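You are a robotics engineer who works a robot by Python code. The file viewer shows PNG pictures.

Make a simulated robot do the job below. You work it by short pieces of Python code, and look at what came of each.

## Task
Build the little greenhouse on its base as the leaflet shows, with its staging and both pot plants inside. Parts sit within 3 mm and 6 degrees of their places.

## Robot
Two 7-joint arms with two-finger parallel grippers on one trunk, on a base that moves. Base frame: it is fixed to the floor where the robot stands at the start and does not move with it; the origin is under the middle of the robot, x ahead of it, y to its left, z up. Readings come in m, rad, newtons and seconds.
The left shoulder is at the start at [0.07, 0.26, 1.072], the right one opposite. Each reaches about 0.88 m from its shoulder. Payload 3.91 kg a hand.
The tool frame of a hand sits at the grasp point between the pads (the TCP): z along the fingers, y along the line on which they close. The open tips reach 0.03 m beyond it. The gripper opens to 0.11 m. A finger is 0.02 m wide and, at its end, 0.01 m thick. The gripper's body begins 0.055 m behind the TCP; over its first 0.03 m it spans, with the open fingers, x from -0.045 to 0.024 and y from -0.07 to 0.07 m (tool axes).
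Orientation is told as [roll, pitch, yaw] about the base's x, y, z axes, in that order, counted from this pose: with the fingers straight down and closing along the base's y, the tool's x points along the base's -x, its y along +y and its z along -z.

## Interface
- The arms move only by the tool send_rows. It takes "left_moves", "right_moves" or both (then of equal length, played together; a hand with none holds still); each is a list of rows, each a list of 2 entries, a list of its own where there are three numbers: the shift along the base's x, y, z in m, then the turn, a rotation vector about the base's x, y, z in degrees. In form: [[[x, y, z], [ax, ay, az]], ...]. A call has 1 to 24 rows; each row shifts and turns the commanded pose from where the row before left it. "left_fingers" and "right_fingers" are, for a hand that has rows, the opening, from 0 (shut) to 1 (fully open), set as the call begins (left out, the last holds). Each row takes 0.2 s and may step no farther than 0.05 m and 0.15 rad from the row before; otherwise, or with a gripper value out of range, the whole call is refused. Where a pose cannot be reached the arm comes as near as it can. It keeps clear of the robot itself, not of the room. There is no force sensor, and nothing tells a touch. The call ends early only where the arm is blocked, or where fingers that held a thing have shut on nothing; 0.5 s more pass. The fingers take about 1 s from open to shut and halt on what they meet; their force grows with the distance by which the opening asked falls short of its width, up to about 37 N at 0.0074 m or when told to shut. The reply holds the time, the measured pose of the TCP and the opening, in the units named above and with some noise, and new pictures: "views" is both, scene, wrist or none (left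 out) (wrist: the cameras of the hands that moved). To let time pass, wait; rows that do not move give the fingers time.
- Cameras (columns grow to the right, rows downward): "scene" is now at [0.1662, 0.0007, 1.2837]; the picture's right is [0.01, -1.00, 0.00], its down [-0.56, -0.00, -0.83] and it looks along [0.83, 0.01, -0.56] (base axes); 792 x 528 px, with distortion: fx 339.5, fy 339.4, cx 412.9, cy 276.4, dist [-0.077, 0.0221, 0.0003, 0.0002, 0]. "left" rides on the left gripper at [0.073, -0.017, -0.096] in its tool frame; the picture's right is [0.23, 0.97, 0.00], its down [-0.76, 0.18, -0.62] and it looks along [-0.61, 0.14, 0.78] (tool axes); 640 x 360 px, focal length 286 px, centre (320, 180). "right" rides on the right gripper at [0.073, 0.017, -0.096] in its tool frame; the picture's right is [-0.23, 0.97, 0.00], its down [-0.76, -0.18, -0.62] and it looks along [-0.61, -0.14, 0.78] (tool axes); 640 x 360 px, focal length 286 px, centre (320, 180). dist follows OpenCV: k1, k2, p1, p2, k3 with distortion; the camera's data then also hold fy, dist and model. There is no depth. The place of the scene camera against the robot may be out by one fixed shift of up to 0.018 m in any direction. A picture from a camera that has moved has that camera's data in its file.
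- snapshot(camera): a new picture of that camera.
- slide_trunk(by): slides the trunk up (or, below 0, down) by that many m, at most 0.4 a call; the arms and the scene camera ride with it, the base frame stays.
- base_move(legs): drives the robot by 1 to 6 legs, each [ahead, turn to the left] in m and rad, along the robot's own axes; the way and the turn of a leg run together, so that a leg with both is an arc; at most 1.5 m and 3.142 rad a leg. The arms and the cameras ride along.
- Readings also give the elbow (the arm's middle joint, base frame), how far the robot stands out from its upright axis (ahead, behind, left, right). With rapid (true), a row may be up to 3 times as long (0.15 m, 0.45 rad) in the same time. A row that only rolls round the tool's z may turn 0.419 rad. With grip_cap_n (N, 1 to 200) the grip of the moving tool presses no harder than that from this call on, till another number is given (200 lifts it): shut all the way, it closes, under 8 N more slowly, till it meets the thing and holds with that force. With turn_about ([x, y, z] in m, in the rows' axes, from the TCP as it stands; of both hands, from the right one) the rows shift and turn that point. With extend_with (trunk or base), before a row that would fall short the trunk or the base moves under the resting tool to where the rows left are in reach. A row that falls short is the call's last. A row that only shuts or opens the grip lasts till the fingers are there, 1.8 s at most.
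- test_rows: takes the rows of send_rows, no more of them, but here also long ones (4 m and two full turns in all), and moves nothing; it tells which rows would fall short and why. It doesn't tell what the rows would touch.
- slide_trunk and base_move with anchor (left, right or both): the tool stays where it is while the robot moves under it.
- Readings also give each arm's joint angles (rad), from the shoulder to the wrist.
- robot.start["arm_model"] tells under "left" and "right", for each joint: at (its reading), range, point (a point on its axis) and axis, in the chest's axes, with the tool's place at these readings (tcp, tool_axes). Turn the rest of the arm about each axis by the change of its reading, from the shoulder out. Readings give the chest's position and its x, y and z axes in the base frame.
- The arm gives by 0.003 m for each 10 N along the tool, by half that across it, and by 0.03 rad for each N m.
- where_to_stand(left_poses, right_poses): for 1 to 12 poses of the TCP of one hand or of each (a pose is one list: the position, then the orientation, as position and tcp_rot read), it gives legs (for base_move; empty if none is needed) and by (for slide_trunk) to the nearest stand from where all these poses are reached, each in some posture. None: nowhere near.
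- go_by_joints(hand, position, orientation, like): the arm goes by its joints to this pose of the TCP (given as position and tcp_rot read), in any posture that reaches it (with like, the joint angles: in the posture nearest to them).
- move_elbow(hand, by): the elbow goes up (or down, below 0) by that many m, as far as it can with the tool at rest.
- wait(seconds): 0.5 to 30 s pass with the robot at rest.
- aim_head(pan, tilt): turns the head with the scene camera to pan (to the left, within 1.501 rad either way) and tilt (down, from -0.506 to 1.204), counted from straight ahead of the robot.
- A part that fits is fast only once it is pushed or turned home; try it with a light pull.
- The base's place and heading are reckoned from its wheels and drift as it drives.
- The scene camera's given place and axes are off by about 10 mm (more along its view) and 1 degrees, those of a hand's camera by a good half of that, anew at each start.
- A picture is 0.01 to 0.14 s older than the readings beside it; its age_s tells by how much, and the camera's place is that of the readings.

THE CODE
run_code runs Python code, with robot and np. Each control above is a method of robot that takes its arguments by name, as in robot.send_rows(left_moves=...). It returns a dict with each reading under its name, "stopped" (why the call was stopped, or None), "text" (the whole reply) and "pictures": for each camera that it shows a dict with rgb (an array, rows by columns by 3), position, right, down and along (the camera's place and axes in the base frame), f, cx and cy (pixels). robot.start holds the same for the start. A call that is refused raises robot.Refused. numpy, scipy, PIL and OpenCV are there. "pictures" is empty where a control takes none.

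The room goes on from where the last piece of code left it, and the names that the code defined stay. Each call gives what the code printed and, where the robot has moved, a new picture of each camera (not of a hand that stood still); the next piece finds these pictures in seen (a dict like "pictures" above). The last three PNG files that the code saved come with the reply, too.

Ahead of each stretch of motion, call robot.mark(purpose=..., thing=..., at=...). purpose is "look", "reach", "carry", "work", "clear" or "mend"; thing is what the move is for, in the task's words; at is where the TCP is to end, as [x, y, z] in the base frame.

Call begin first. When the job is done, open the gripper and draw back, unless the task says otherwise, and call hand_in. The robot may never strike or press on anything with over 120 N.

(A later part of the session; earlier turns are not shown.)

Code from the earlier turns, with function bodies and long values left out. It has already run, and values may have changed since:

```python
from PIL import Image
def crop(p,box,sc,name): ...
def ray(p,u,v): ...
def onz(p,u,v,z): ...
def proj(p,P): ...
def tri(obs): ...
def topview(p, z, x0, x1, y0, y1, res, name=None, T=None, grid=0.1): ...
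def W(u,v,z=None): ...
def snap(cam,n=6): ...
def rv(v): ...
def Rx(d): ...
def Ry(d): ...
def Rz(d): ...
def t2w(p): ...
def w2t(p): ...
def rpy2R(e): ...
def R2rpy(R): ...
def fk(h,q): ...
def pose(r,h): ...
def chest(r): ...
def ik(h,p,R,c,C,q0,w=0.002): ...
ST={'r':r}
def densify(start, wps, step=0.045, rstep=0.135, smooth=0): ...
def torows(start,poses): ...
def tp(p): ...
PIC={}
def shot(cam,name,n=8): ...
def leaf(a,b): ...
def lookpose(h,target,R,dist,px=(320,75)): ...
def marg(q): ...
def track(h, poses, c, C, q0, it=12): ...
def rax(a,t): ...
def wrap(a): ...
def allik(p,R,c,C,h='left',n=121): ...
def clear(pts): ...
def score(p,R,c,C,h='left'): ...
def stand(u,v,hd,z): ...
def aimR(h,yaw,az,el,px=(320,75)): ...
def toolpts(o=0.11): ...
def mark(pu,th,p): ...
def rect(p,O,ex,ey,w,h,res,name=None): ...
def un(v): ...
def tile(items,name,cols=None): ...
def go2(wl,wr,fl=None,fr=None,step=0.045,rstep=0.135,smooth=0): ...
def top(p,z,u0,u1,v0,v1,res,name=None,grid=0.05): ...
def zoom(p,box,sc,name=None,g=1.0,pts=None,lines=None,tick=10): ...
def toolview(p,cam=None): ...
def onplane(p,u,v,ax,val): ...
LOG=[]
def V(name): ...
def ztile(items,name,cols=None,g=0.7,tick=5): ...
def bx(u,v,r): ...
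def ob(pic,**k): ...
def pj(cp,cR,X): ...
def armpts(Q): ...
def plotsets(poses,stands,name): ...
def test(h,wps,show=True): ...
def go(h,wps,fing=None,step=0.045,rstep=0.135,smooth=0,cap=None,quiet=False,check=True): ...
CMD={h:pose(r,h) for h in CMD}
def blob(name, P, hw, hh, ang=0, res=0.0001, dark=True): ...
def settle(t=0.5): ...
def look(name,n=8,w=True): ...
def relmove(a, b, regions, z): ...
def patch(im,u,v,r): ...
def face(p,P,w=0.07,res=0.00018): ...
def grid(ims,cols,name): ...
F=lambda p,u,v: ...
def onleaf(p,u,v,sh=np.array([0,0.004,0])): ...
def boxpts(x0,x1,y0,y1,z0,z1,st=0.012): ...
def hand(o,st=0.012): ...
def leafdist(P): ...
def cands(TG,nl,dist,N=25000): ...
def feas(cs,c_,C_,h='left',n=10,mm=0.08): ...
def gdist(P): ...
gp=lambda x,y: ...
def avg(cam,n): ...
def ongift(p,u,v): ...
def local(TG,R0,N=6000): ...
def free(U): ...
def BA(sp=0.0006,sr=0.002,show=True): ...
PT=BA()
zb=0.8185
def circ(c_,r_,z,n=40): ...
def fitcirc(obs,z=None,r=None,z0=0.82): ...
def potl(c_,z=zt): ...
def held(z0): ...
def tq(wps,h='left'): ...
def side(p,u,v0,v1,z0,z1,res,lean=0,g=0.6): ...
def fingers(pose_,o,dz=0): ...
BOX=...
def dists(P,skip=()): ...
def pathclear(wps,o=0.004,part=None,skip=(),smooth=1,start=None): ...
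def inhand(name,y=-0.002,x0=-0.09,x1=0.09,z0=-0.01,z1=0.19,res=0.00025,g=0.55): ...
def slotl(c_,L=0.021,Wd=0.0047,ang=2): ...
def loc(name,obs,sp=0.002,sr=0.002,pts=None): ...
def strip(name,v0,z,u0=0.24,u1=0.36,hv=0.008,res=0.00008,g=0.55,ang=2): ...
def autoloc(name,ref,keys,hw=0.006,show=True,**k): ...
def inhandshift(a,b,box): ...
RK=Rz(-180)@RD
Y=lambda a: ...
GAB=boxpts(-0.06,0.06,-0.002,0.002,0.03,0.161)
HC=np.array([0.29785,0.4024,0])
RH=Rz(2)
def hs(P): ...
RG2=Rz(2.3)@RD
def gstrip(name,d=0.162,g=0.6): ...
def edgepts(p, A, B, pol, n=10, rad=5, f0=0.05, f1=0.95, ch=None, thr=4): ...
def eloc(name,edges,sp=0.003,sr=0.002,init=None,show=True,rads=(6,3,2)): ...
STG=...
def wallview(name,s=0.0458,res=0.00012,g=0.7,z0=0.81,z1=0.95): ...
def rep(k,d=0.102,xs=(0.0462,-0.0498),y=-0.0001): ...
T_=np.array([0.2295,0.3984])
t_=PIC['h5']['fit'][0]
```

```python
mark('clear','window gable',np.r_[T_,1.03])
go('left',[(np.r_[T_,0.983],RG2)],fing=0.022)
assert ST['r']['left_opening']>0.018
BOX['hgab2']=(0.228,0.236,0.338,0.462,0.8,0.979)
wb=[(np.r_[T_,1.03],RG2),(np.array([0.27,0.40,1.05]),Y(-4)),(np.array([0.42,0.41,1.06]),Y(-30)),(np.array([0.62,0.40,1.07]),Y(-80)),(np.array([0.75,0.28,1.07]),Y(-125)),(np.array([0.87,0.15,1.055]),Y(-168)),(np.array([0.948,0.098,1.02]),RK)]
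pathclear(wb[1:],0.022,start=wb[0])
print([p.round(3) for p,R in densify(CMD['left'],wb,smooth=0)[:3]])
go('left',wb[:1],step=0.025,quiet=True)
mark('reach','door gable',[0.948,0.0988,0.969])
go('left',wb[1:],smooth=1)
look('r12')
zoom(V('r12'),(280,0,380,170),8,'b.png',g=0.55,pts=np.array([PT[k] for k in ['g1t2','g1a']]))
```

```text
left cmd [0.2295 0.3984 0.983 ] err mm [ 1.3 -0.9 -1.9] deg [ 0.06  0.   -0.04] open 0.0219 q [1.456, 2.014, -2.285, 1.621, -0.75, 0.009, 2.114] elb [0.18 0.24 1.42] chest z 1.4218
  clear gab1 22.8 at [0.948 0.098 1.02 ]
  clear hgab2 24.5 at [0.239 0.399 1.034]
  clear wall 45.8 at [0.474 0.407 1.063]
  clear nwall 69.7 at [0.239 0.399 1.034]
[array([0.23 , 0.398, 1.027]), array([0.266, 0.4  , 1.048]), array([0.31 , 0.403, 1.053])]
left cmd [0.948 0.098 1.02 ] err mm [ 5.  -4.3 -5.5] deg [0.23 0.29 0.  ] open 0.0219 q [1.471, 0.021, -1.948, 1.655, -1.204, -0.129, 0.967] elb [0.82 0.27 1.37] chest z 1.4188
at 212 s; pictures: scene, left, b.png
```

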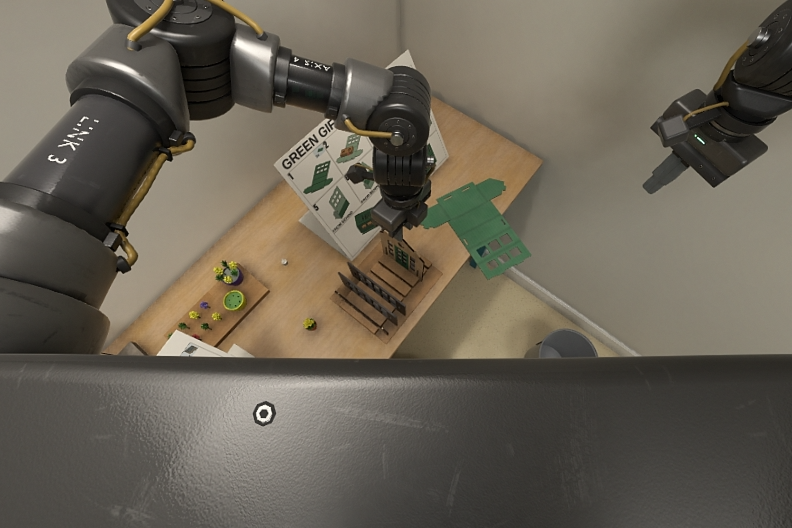

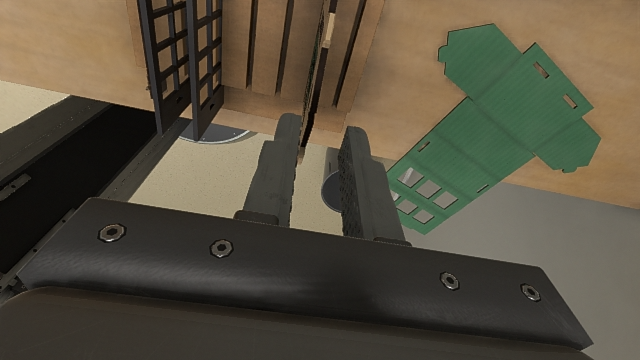

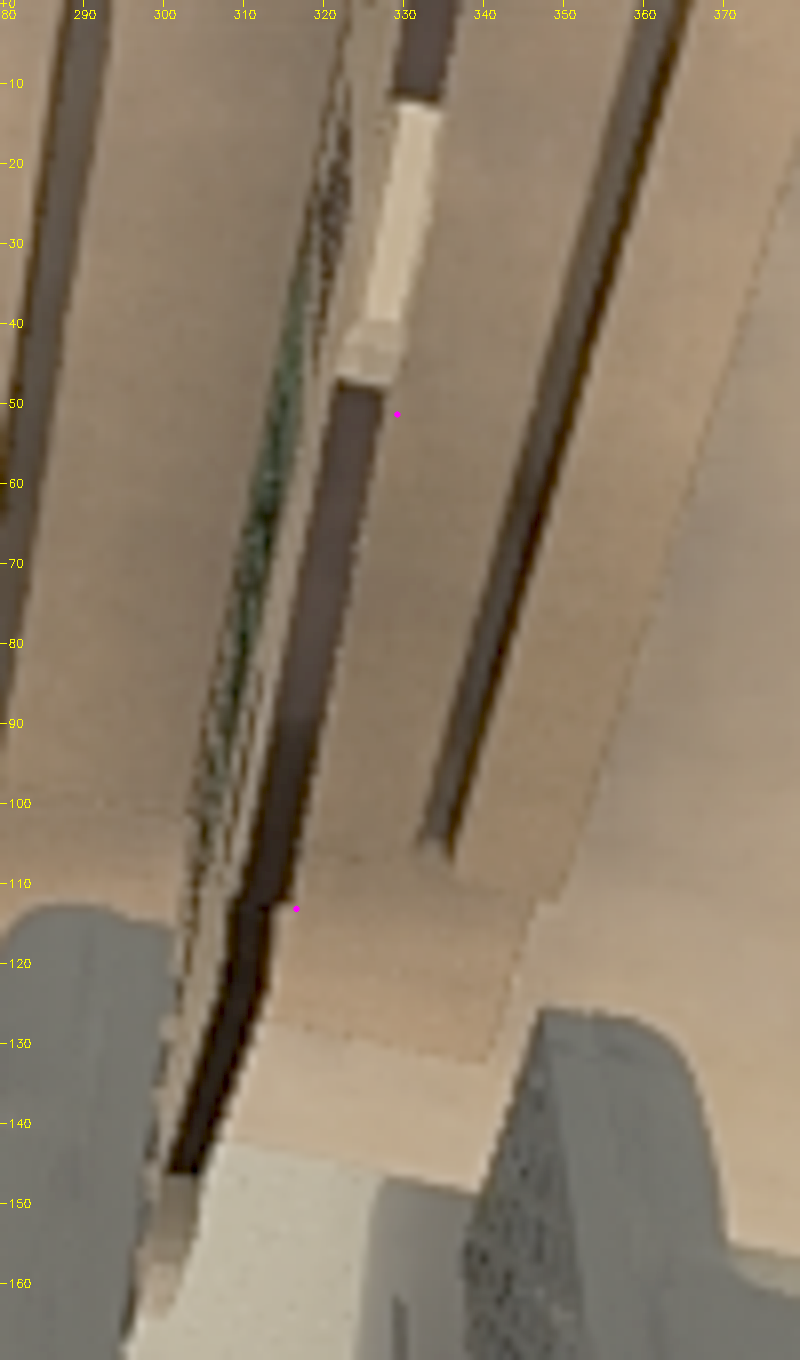

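```python
print((PIC['r12']['tool'][0]-PIC['r12']['cmd'][0])*1000)
print(ST['r']['text'])
for h,c,m,q in LOG[-14:]:
    print(((m[0]-c[0])*1000).round(1),q['chest position'],[q[k] for k in q if k.startswith('robot x')],q.get('trunk travel'))
```

```text
[ 5.143  -4.5832 -5.9   ]
t: 212.4
left_position: [1.2756, -0.6487, 1.0141]
left_tcp_rot: [-0.003, 0.001, -2.229]
left_opening: 0.0219
left_joint angles: [1.47, 0.024, -1.948, 1.656, -1.203, -0.133, 0.969]
left_elbow: [1.281, -0.429, 1.3687]
right_position: [1.2546, -1.0306, 1.2058]
right_tcp_rot: [-0.001, 0.001, -1.012]
right_opening: 0.0
right_joint angles: [2.119, 0.922, -2.152, 2.204, -1.278, 0.182, -2.487]
right_elbow: [1.1236, -1.2168, 1.5316]
trunk travel left (down, up): [-0.932, 0.008]
robot x, y, heading: [0.8319, -0.674, 0.002]
stands out: [0.505, 0.284, 0.326, 0.625]
chest position: [0.8318, -0.6724, 1.4182]
chest axes: [[1.0, -0.0016, -0.0004], [0.0016, 1.0, 0.001], [0.0004, -0.001, 1.0]]
head pan, tilt: [0.002, 1.201]
[-0.6 -2.6 -2.3] [0.8331, -0.6704, 1.4218] [[0.8319, -0.674, 0.002]] None
[-0.6 -2.  -0.8] [0.8328, -0.6711, 1.4218] [[0.8319, -0.674, 0.002]] None
[-0.  -2.  -1.3] [0.8312, -0.6699, 1.4187] [[0.8319, -0.674, 0.002]] None
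[ 1.4  1.4 -3. ] [0.8317, -0.671, 1.422] [[0.8319, -0.674, 0.002]] None
[-1.8  0.1 -3.2] [0.8329, -0.6721, 1.4204] [[0.8319, -0.674, 0.002]] None
[-0.6 -0.5 -1.7] [0.8307, -0.6692, 1.4208] [[0.8319, -0.674, 0.002]] None
[ 2.1 -0.3 -1.2] [0.8315, -0.6706, 1.4229] [[0.8319, -0.674, 0.002]] None
[-0.  -0.1 -0.4] [0.8316, -0.6706, 1.4229] [[0.8319, -0.674, 0.002]] None
[ 1.2 -1.9 -2.6] [0.8315, -0.6707, 1.4228] [[0.8319, -0.674, 0.002]] None
[ 0.2 -0.4 -1.6] [0.8317, -0.6707, 1.4225] [[0.8319, -0.674, 0.002]] None
[ 1.2 -1.4  4.1] [0.8318, -0.6725, 1.4218] [[0.8319, -0.674, 0.002]] None
[ 1.3 -0.9 -1.9] [0.8326, -0.6705, 1.4218] [[0.8319, -0.674, 0.002]] None
[-1.7 -2.6 -1.6] [0.833, -0.6705, 1.4218] [[0.8319, -0.674, 0.002]] None
[ 5.  -4.3 -5.5] [0.8322, -0.673, 1.4188] [[0.8319, -0.674, 0.002]] None
at 212 s; pictures: none, as the robot has not moved
```

```python
go('left',[(np.array([0.947,0.0988,0.971]),RK)],step=0.018)
look('r13');print((PIC['r13']['tool'][0]-PIC['r13']['cmd'][0])*1000)
zoom(V('r13'),(280,0,380,170),8,'b.png',g=0.55,pts=np.array([PT[k] for k in ['g1t2','g1a']]))
```

```text
left cmd [0.947  0.0988 0.971 ] err mm [ 0.8 -2.3 -3.7] deg [ 0.    0.11 -0.29] open 0.0219 q [1.382, 0.014, -2.014, 1.566, -1.126, -0.185, 0.885] elb [0.82 0.26 1.34] chest z 1.4214
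[ 0.6809 -2.2904 -3.8   ]
at 214 s; pictures: scene, left, b.png
```

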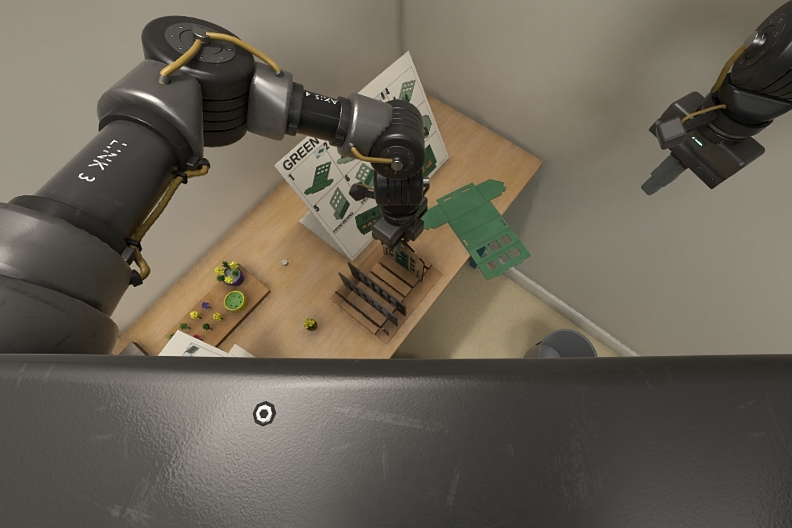

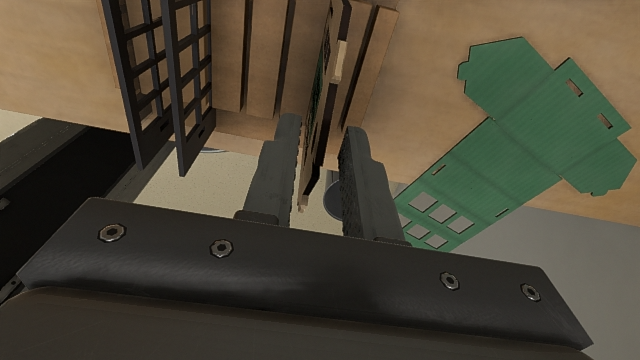

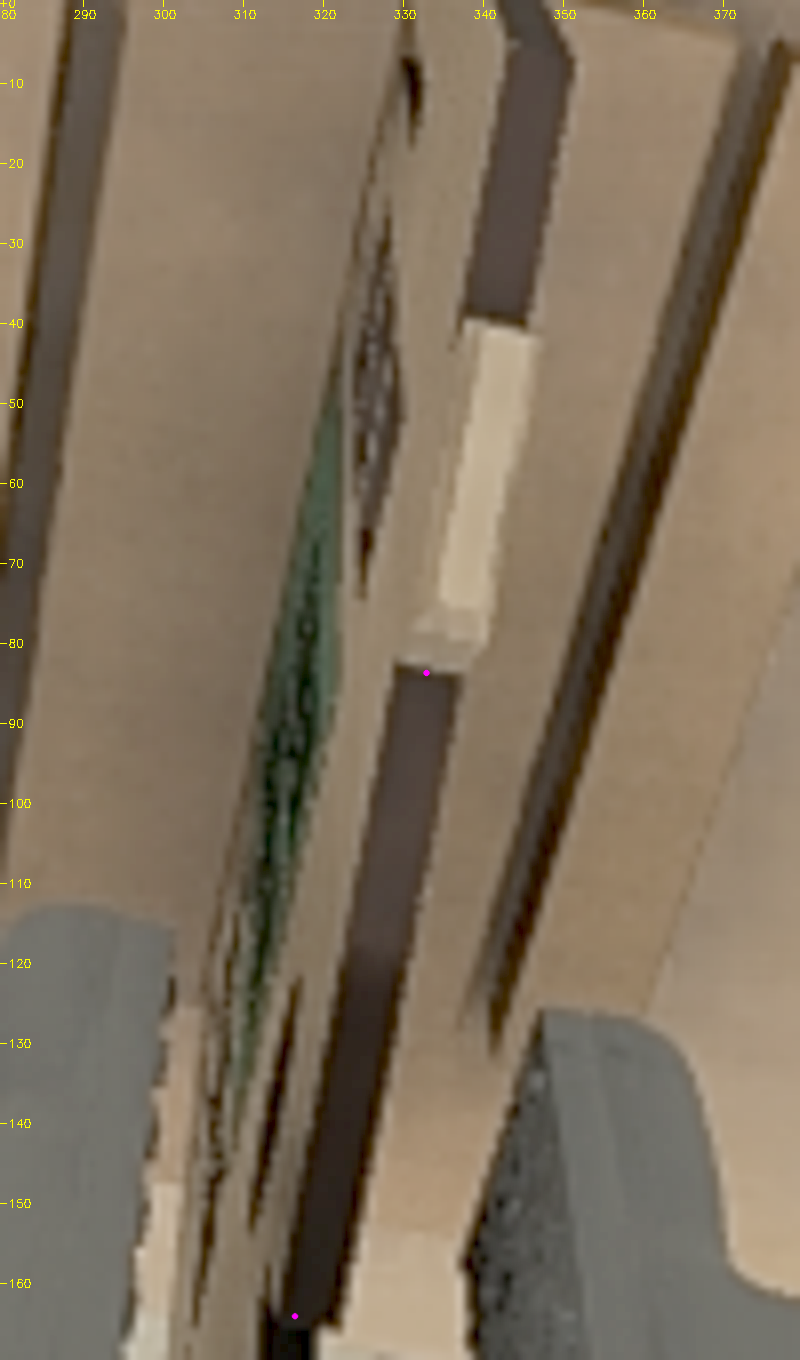

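```python
G_=np.array([0.946,0.0986,0.971])
go('left',[(G_,RK)],fing=0,cap=25)
shot('left','r14',4)
o=ST['r']['left_opening']
assert 0.002<o<0.005
BOX.pop('gab1')
mark('carry','door gable',[0.362,0.403,0.981])
go('left',[(G_+[0,0,0.02],RK)],step=0.01)
wc=[(G_+[0,0,0.075],RK),(np.array([0.90,0.12,1.085]),RK),(np.array([0.80,0.17,1.10]),Y(-160)),(np.array([0.73,0.31,1.105]),Y(-115)),(np.array([0.62,0.40,1.11]),Y(-70)),(np.array([0.46,0.408,1.122]),Y(-15)),(np.array([0.364,0.4036,1.122]),RG2)]
pathclear(wc,0.004,GAB,skip=('rack',));print(tq(wc))
shot('left','r15',4)
ztile([(V(k),(300,0,370,130),7) for k in ['r11','r14','r15']],'a.png')
```

```text
left cmd [0.946  0.0986 0.971 ] err mm [ 0.2 -2.5 -2.8] deg [ 0.    0.11 -0.29] open 0.0039 q [1.382, 0.016, -2.014, 1.573, -1.127, -0.188, 0.89] elb [0.82 0.26 1.34] chest z 1.4214
left cmd [0.946  0.0986 0.991 ] err mm [-0.5 -1.9 -3.5] deg [ 0.    0.11 -0.29] open 0.0039 q [1.419, 0.028, -1.986, 1.621, -1.161, -0.173, 0.925] elb [0.82 0.27 1.35] chest z 1.4214
  clear fwall 21.0 at [0.374 0.404 1.122]
  clear nwall 21.0 at [0.374 0.404 1.122]
  clear vase 37.2 at [0.665 0.363 1.108]
  clear table 38.8 at [0.945 0.099 1.001]
ok
at 216 s; pictures: scene, left, a.png
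```

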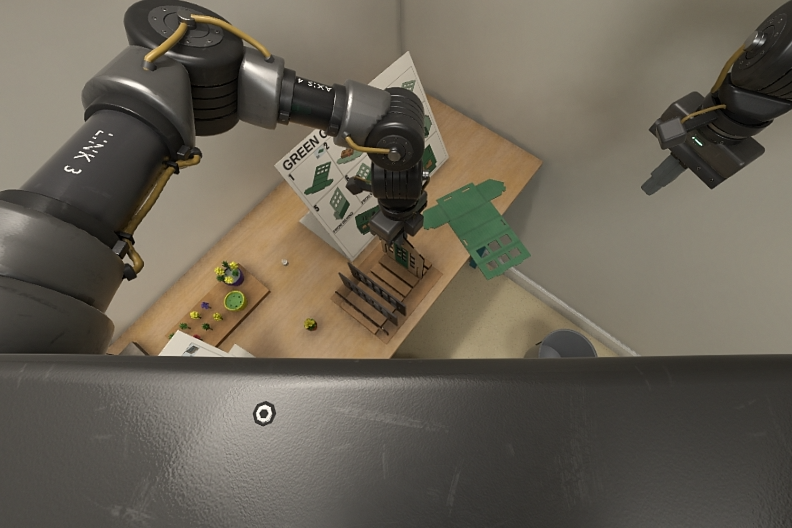

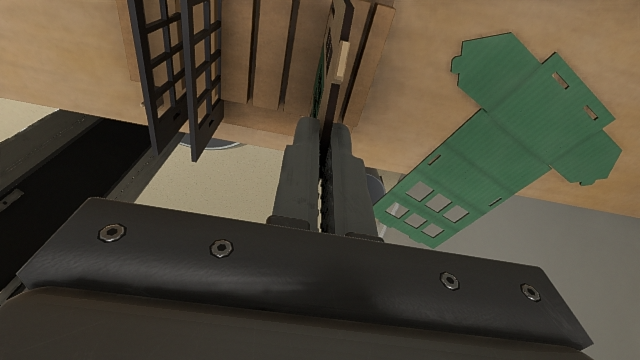

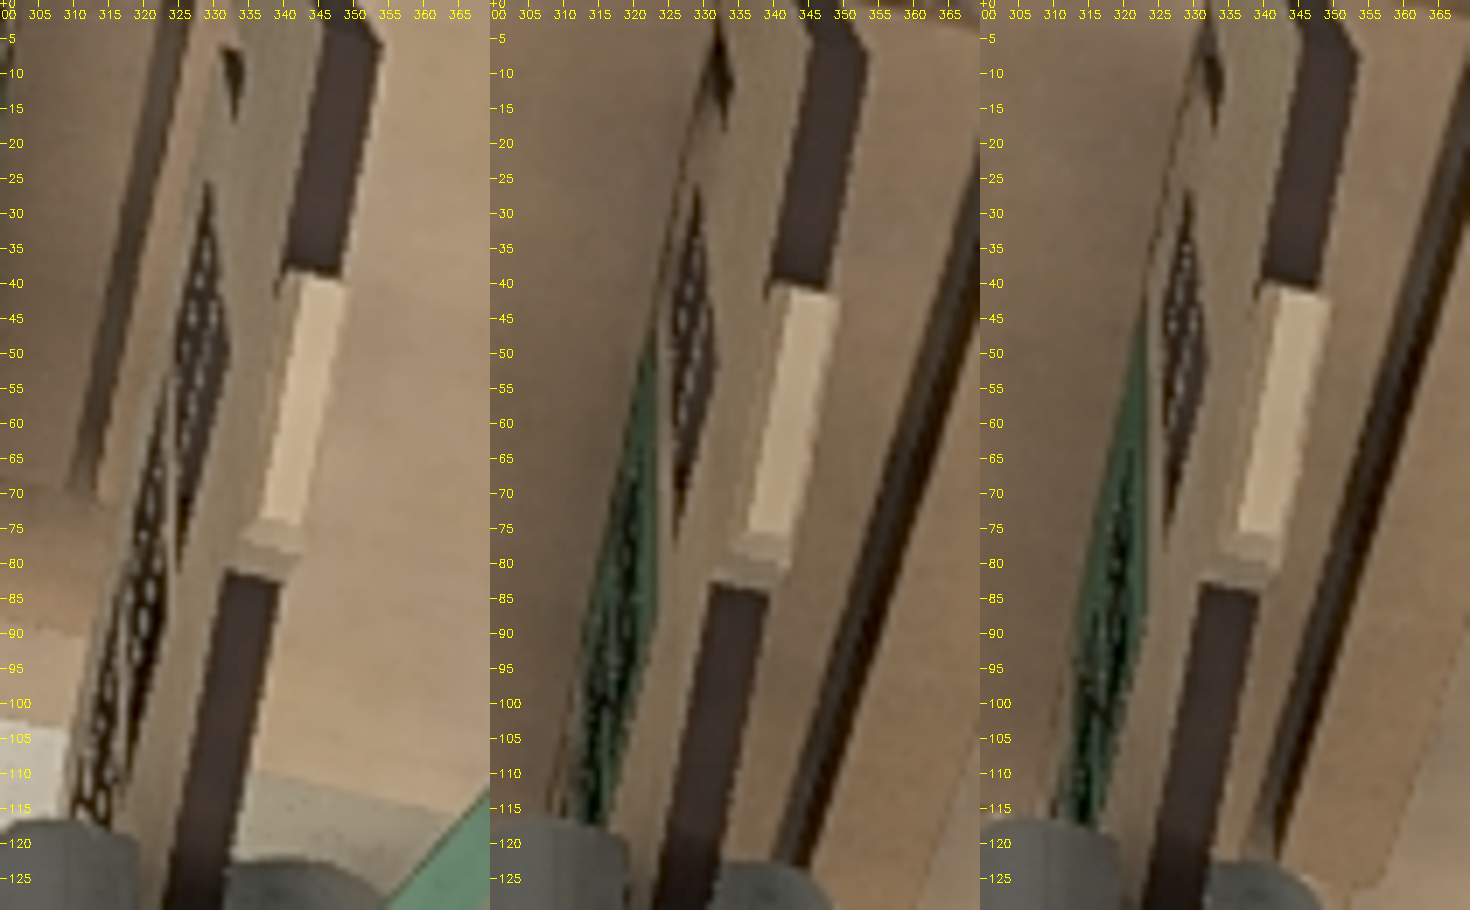

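```python
wc[-1]=(np.array([0.3635,0.4028,1.116]),RG2)
go('left',wc,smooth=1)
look('d1')
zoom(V('d1'),(260,0,480,150),6,'b.png',g=0.65,pts=np.array([PT[k] for k in ['Smm','Smp','Spm','Spp','K1','K2','Bpp','Bmp']]))
print((PIC['d1']['tool'][0]-PIC['d1']['cmd'][0])*1000)
```

```text
left cmd [0.3635 0.4028 1.116 ] err mm [ 1.3  0.1 -3.5] deg [-0.17 -0.01  0.02] open 0.0039 q [1.204, 1.995, -1.571, 2.072, -1.204, -0.024, 2.592] elb [0.2  0.26 1.46] chest z 1.4188
[-0.3602 -1.6999 -2.8   ]
at 223 s; pictures: scene, left, b.png
```

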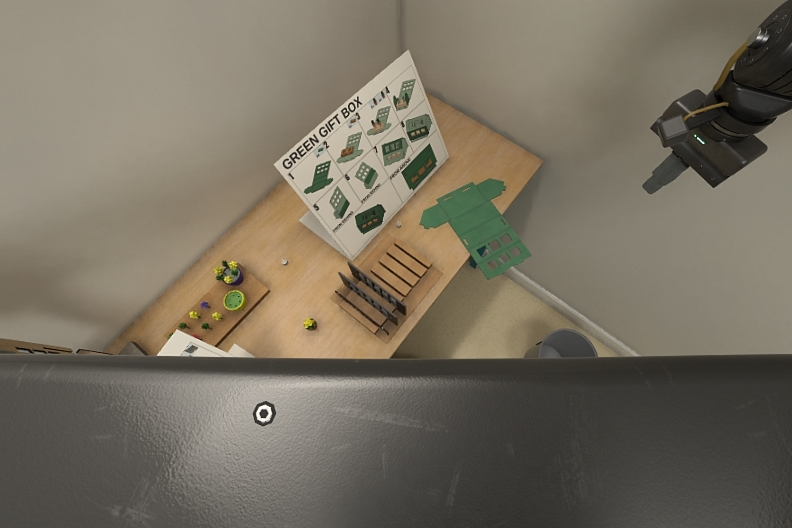

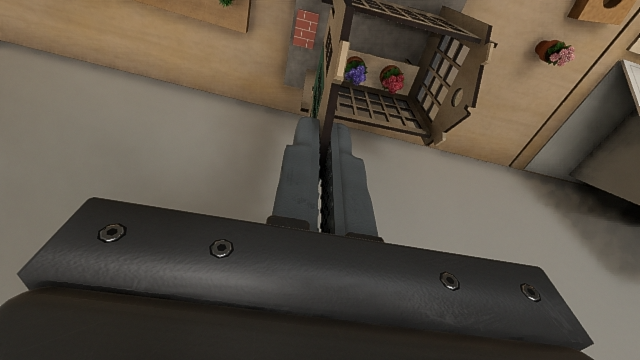

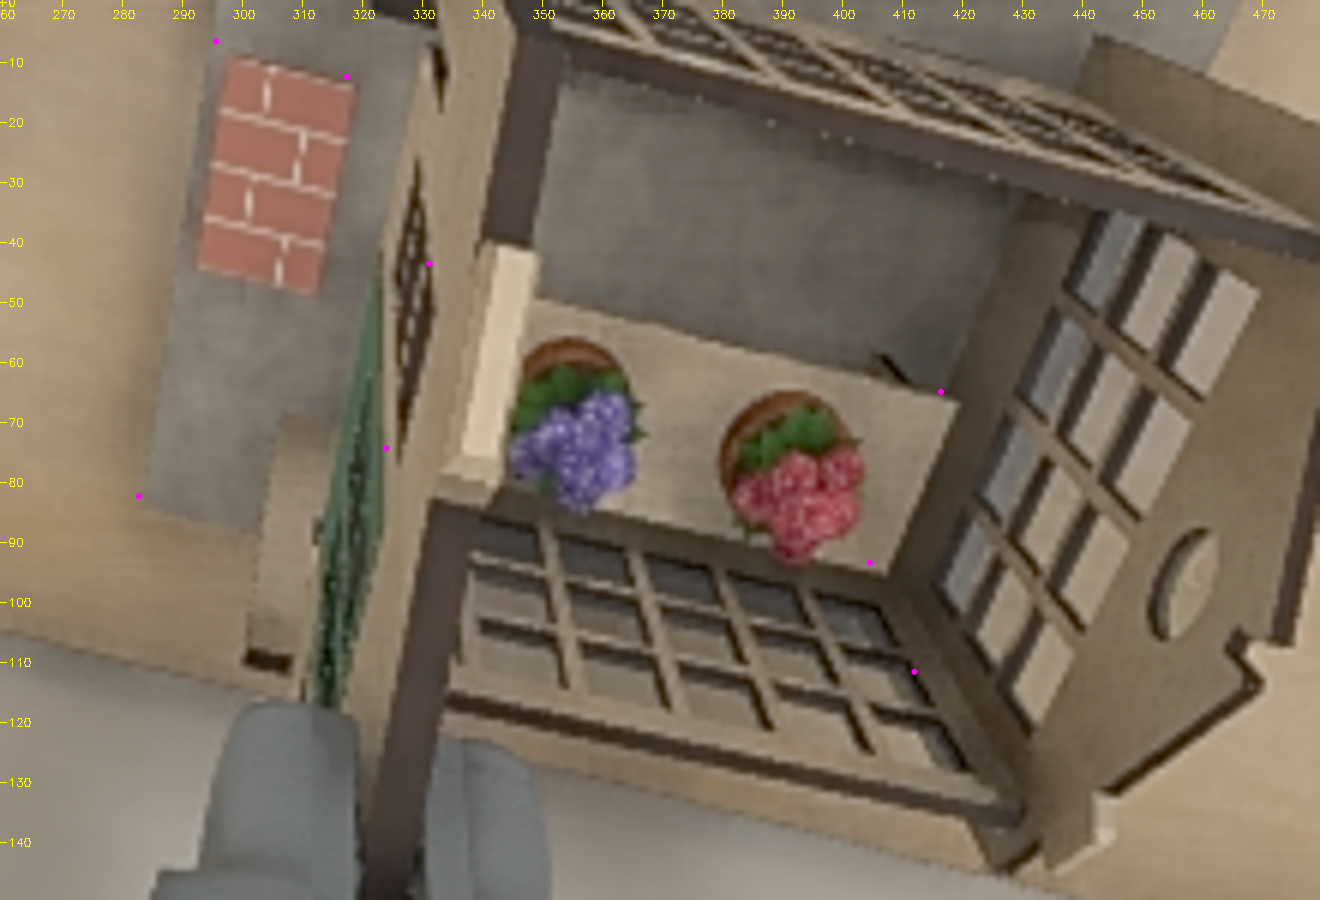

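```python
H=lambda a,b,z: HC+RH@[a/1000,b/1000,0]+[0,0,z]
print(hs(onz(V('h1'),184.2,16.5,0.8205)),hs(onz(V('h1'),205.6,21,0.8205)),hs(onz(V('h1'),183.5,30,zb)),hs(onz(V('h1'),185.8,55,zb)),hs(PT['Bpp']),hs(PT['Bpm']),hs(PT['Bmm']),hs(PT['Bmp']))
rc=dict(ch=[1,-0.5,-0.5],n=5,f0=0.15,f1=0.85,thr=2)
def ebias(name,edges,z=None):
    p=V(name)
    for ed in edges:
        E=edgepts(p,*ed[:3],rad=3,**(ed[3] if len(ed)>3 else {}))
        print([hs(onz(p,*e[1],e[0][2]))[:2].round(1).tolist() for e in E])
BRK=[(H(75.3,-20,0.8205),H(75.3,20,0.8205),[1,0,0],rc),(H(101.3,-20,0.8205),H(101.3,20,0.8205),[-1,0,0],rc),(H(75.3,-20,0.8205),H(101.3,-20,0.8205),[0,1,0],rc),(H(75.3,20,0.8205),H(101.3,20,0.8205),[0,-1,0],rc),(H(104,25,zb),H(104,74,zb),[1,0,0],dict(ch=[1,0,-1],n=5,thr=2,f0=0.1,f1=0.8))]
STG2=[(PT['Smm'],PT['Spm'],[0,1,0],dict(n=10,f0=0.15,f1=0.7))]+STG[1:2]+STG[3:5]
ebias('h1',BRK);ebias('h4',BRK)
eloc('d1',STG2+BRK);ebias('d1',BRK)
def rep2(k,d=0.102,xs=(0.0456,-0.0504),y=-0.0001,E=None):
    eloc(k,E or (STG2+BRK));t_,R_=PIC[k]['fit'];print('   reading',((PIC[k]['tool'][0]-PIC[k]['cmd'][0])*1000).round(1),'tcp',hs(t_),'slots',hs(t_+R_@[xs[0],y,d]),hs(t_+R_@[xs[1],y,d]))
rep2('d1',0.162)
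Image.fromarray(np.vstack([gstrip('d1',0.172),gstrip('d1')])).save('a.png')
```

```text
[102.09  21.4  820.5 ] [ 76.38  20.75 820.5 ] [104.84  37.73 818.5 ] [104.09  68.39 818.5 ] [104.18  74.6  818.37] [104.75 -74.64 818.39] [-89.57 -74.67 818.32] [-89.44  74.45 818.37]
[[75.7, 7.1], [75.7, 14.1]]
[[101.6, 7.1], [101.7, 14.1]]
[]
[[79.4, 20.6], [83.9, 20.6], [88.4, 20.5], [93.0, 20.6], [97.6, 20.6]]
[[105.0, 30.2], [105.0, 38.8], [105.0, 47.3], [104.9, 55.9], [104.9, 64.5]]
[[75.7, 0.1], [75.7, 7.1], [75.7, 14.1]]
[[101.8, 0.2], [101.8, 7.2], [101.8, 14.2]]
[]
[[79.4, 20.7], [84.0, 20.7], [88.6, 20.8], [93.1, 20.7], [97.6, 20.7]]
[[105.0, 30.2], [105.0, 38.8], [105.1, 47.4], [105.0, 56.0], [104.9, 64.5]]
d1 off mm [ 1.94  0.52 -5.96] deg [-0.18  0.01 -0.2 ] n 48 med res 0.2
[[75.1, -14.0], [75.2, -7.0], [75.1, -0.0], [75.0, 7.0], [74.9, 14.0]]
[[101.1, -14.0], [101.2, -7.0], [101.1, -0.0], [101.1, 7.0], [101.0, 14.0]]
[[79.2, -19.5], [83.8, -19.6], [88.3, -19.6], [92.9, -19.4], [97.5, -19.5]]
[[79.2, 20.1], [83.8, 20.2], [88.3, 20.1], [92.9, 20.1], [97.4, 20.0]]
[[105.1, 30.0], [105.3, 38.6], [105.3, 47.2], [105.3, 55.7], [105.1, 64.3]]
d1 off mm [ 1.94  0.52 -5.96] deg [-0.18  0.01 -0.2 ] n 48 med res 0.2
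   reading [-0.4 -1.7 -2.8] tcp [  67.58   -1.44 1110.04] slots [ 67.7  -47.54 948.18] [ 67.53  48.46 947.89]
at 223 s; pictures: a.png
```

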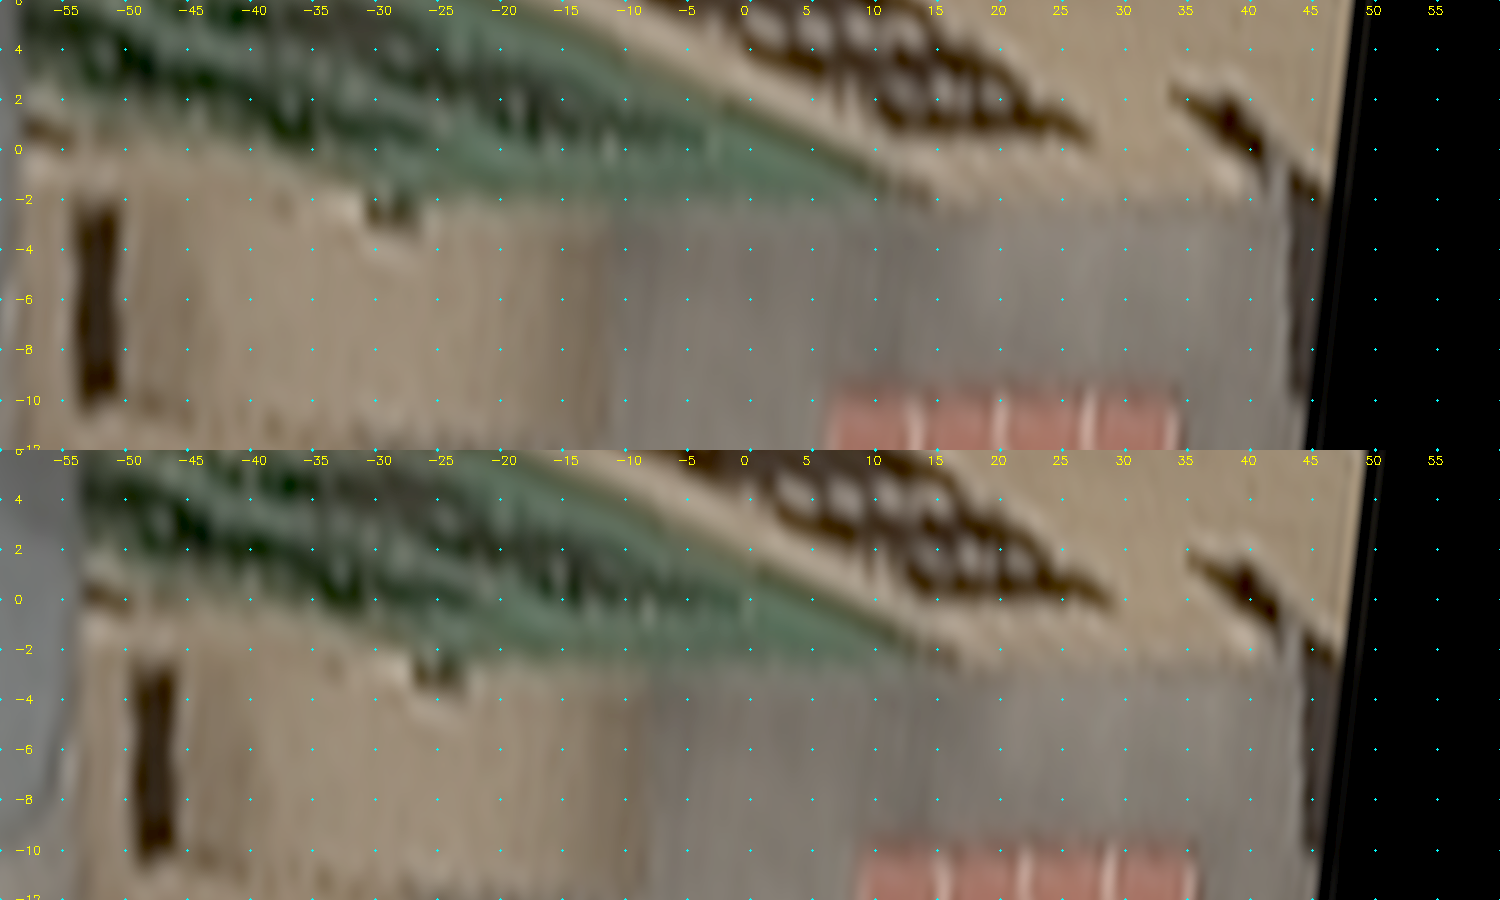

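```python
BRK=[(H(75.4,-20,0.8205),H(75.4,20,0.8205),[1,0,0],rc),(H(101.4,-20,0.8205),H(101.4,20,0.8205),[-1,0,0],rc),(H(75.3,-19.3,0.8205),H(101.3,-19.3,0.8205),[0,1,0],rc),(H(75.3,20.4,0.8205),H(101.3,20.4,0.8205),[0,-1,0],rc),(H(105.1,25,zb),H(105.1,74,zb),[1,0,0],dict(ch=[1,0,-1],n=5,thr=2,f0=0.1,f1=0.8))]
T_=np.array([0.3621,0.4033])
go('left',[(np.r_[T_,1.107],RG2)],step=0.005)
shot('left','d2',4);rep2('d2',0.162)
Image.fromarray(np.vstack([gstrip('d2',0.164)])).save('a.png')
```

```text
left cmd [0.3621 0.4033 1.107 ] err mm [-0.  -0.5 -3.8] deg [-0.17 -0.01 -0.1 ] open 0.0039 q [1.204, 1.99, -1.607, 2.058, -1.173, -0.037, 2.576] elb [0.2  0.26 1.46] chest z 1.4188
d2 off mm [ 1.76  0.75 -5.48] deg [-0.14 -0.01 -0.11] n 48 med res 0.1
   reading [-0.  -0.5 -3.8] tcp [  66.03   -0.66 1101.52] slots [ 66.28 -46.66 939.64] [ 65.96  49.34 939.4 ]
at 223 s; pictures: scene, left, a.png
```

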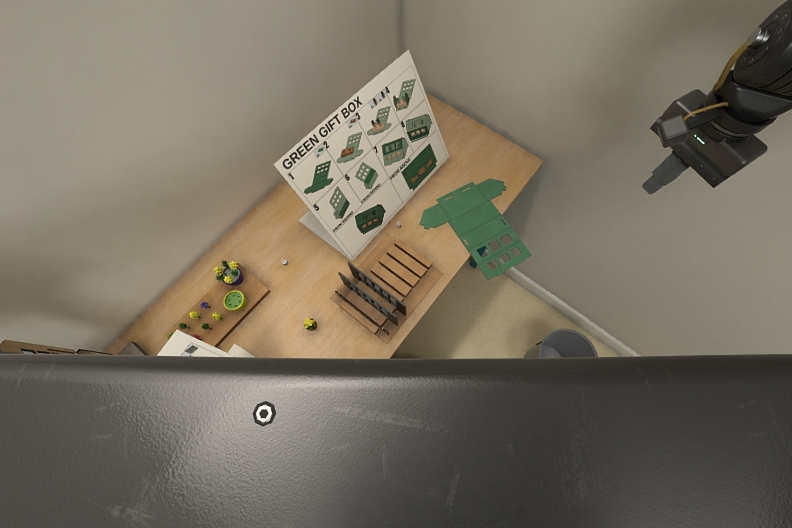

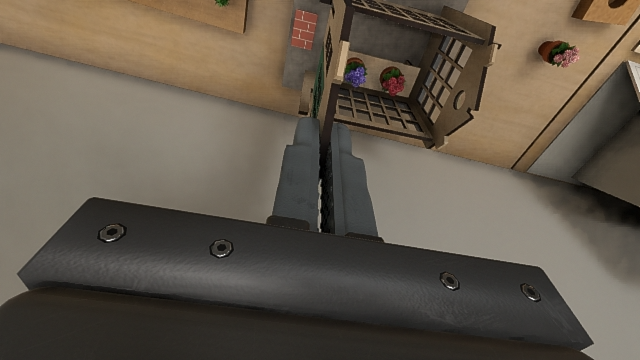

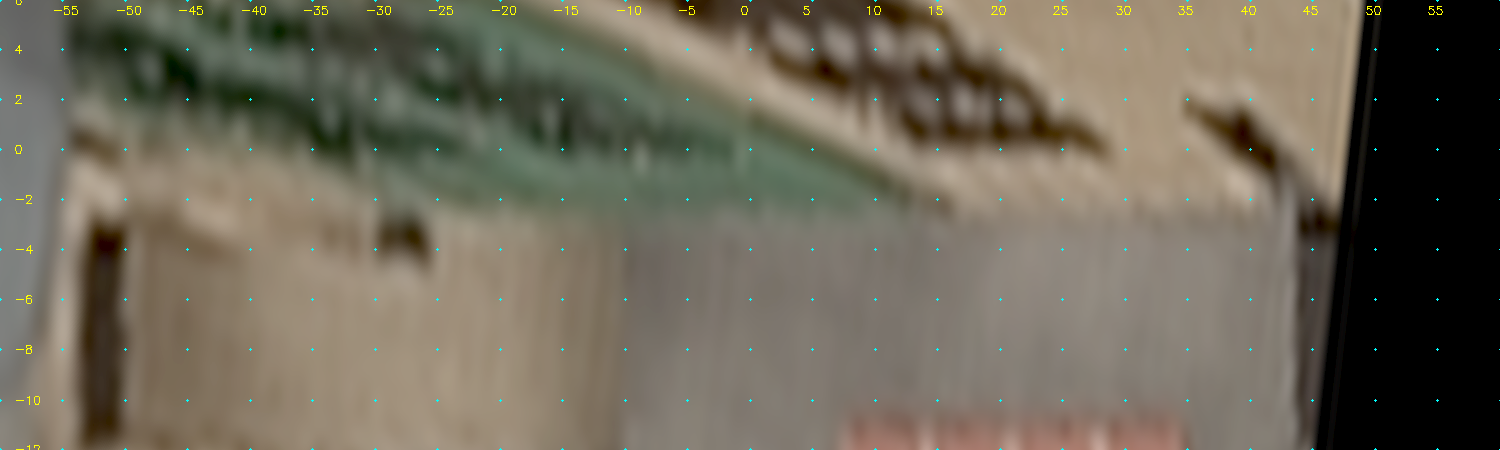

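```python
go('left',[(np.r_[T_,1.095],RG2)],step=0.003)
shot('left','d3',4);rep2('d3',0.162)
t_=PIC['d3']['fit'][0]
if t_[2]<1.0935:
    T_=T_+np.clip((RH@[0.066-hs(t_)[0]/1000,0,0])[:2],-0.003,0.003)*0.7
    go('left',[(np.r_[T_,1.052],RG2)],step=0.008)
    shot('left','d4',6);rep2('d4')
    Image.fromarray(np.vstack([gstrip('d4',0.107),gstrip('d4')])).save('a.png')
```

```text
left cmd [0.3621 0.4033 1.095 ] err mm [-2.1 -0.5 -2.3] deg [-0.17 -0.01 -0.1 ] open 0.0039 q [1.201, 1.976, -1.649, 2.046, -1.133, -0.054, 2.569] elb [0.2  0.26 1.46] chest z 1.4188
d3 off mm [ 1.61  0.15 -5.03] deg [-0.15 -0.   -0.12] n 48 med res 0.1
   reading [-2.1 -0.5 -2.3] tcp [  65.85   -1.25 1089.97] slots [ 66.08 -47.26 928.08] [ 65.78  48.74 927.84]
left cmd [0.3622 0.4033 1.052 ] err mm [ 0.9  0.2 -3. ] deg [-0.17 -0.01 -0.1 ] open 0.0039 q [1.185, 1.911, -1.799, 1.984, -0.974, -0.105, 2.543] elb [0.21 0.28 1.45] chest z 1.4188
d4 off mm [ 2.42  0.99 -5.31] deg [-0.15  0.   -0.14] n 48 med res 0.1
   reading [ 0.9  0.2 -3. ] tcp [  66.8    -0.44 1046.69] slots [ 67.01 -46.31 944.81] [ 66.74  49.69 944.56]
at 226 s; pictures: scene, left, a.png
```

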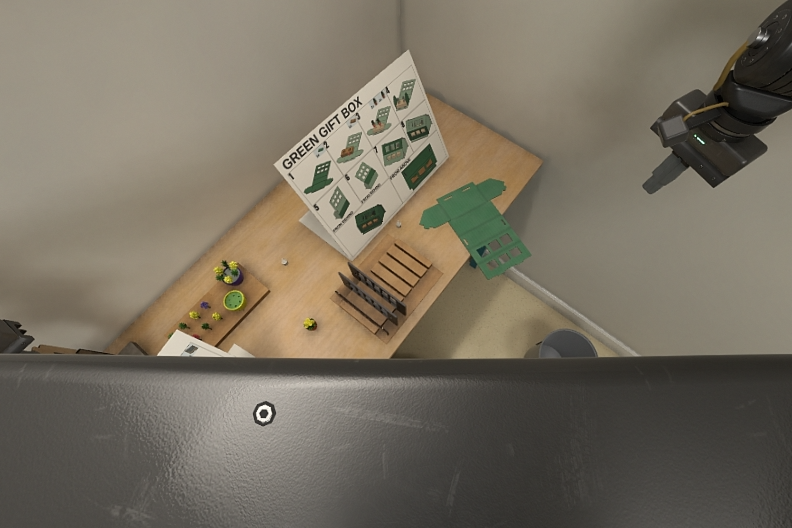

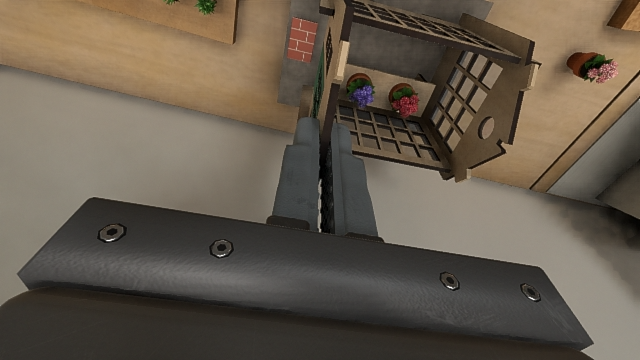

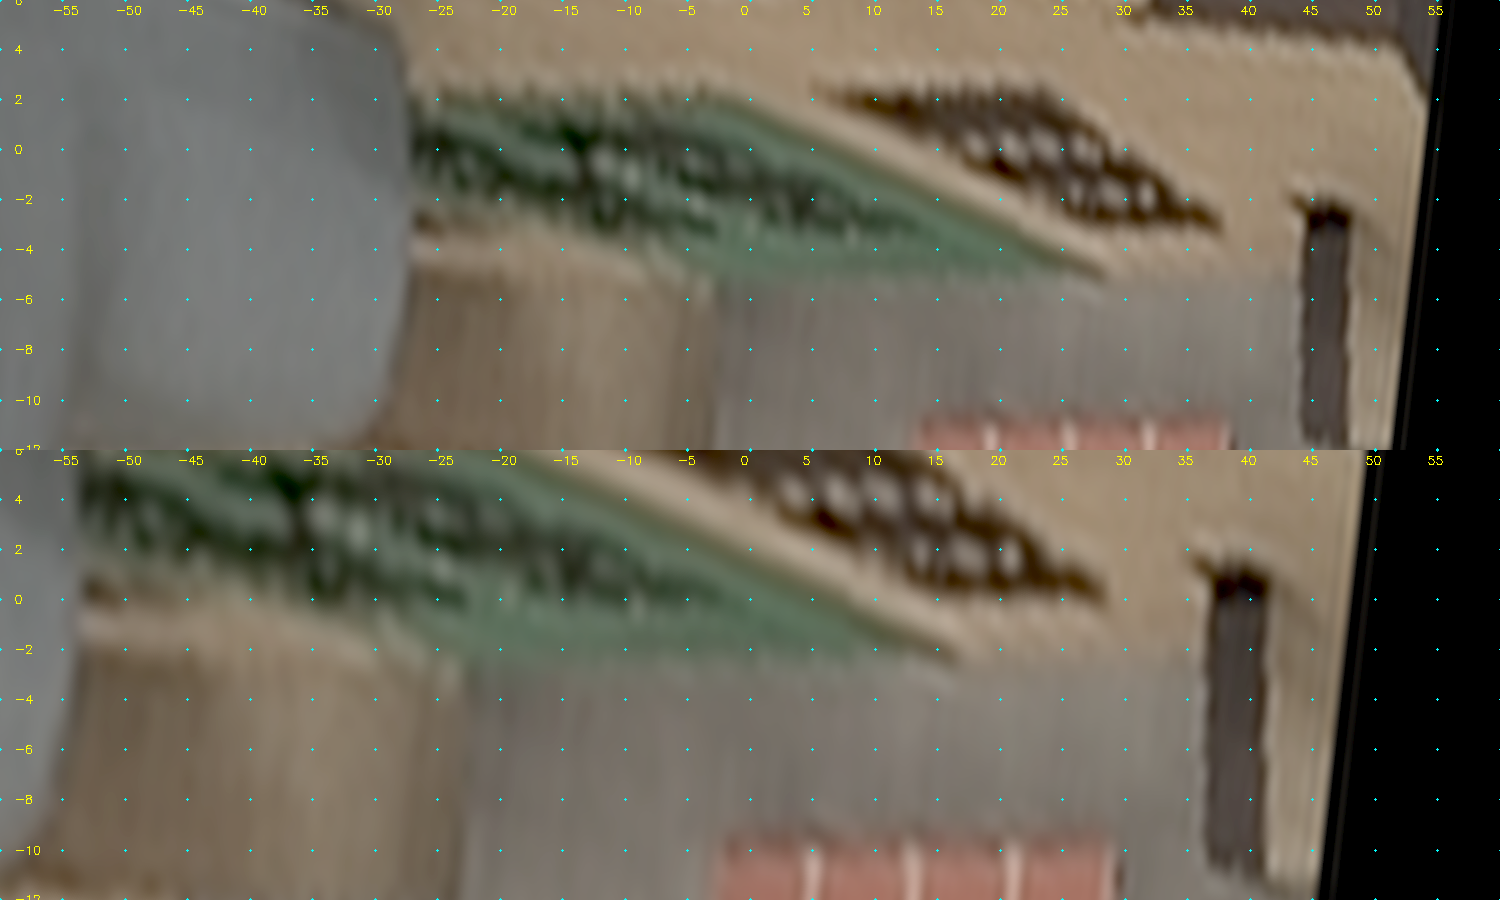

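```python
T_=np.array([0.3616,0.4027])
go('left',[(np.r_[T_,1.032],RG2)],step=0.004)
shot('left','d5',4);rep2('d5')
t_=PIC['d5']['fit'][0]
if t_[2]-1.032<-0.003 and abs(hs(t_)[0]-66.2)<1.3:
    go('left',[(np.r_[T_,0.992],RG2)],step=0.007)
    shot('left','d6',4);rep2('d6')
```

```text
left cmd [0.3616 0.4027 1.032 ] err mm [-0.2  0.2 -2.1] deg [-0.17 -0.01  0.02] open 0.0039 q [1.176, 1.883, -1.864, 1.957, -0.899, -0.119, 2.531] elb [0.22 0.29 1.45] chest z 1.4188
d5 off mm [ 2.15  0.91 -3.75] deg [-0.15  0.01 -0.11] n 48 med res 0.1
   reading [-0.2  0.2 -2.1] tcp [  65.9    -1.09 1028.25] slots [ 66.13 -46.96 926.37] [ 65.81  49.04 926.11]
left cmd [0.3616 0.4027 0.992 ] err mm [ 0.4 -0.1 -2.8] deg [-0.17 -0.12 -0.1 ] open 0.0039 q [1.147, 1.805, -1.997, 1.89, -0.737, -0.138, 2.519] elb [0.24 0.31 1.43] chest z 1.4188
d6 off mm [ 1.87 -0.06 -3.63] deg [-0.19 -0.06 -0.25] n 46 med res 0.09
   reading [ 0.4 -0.1 -2.8] tcp [ 65.59  -2.05 988.37] slots [ 65.83 -47.99 886.52] [ 65.75  48.01 886.2 ]
at 229 s; pictures: scene, left
```

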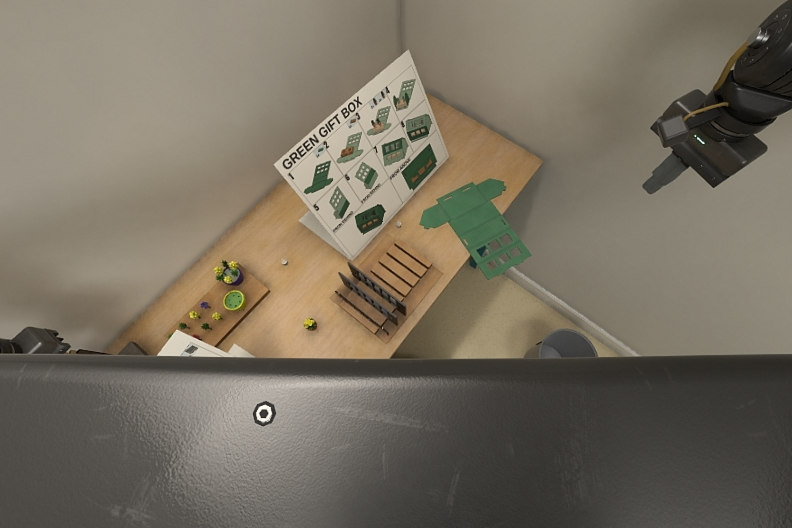

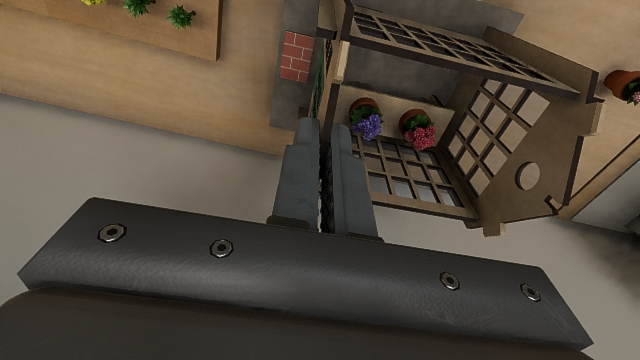

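```python
T_=np.array([0.3618,0.4030])
mark('work','door gable',np.r_[T_,0.979])
go('left',[(np.r_[T_,0.979],RG2)],step=0.004)
shot('left','d7',6);rep2('d7')
zoom(V('d7'),(270,0,640,250),4,'b.png',g=0.6,tick=10)
```

```text
left cmd [0.3618 0.403  0.979 ] err mm [ 1.2 -1.9  4.2] deg [ 0.06  0.06 -0.16] open 0.0038 q [1.138, 1.782, -2.018, 1.873, -0.705, -0.143, 2.522] elb [0.24 0.32 1.43] chest z 1.4177
d7 off mm [ 2.65 -0.1   2.7 ] deg [-0.05  0.08 -0.3 ] n 45 med res 0.18
   reading [ 1.2 -1.9  4.2] tcp [ 66.58  -1.83 981.7 ] slots [ 66.54 -47.51 879.74] [ 66.53  48.49 879.67]
at 231 s; pictures: scene, left, b.png
```

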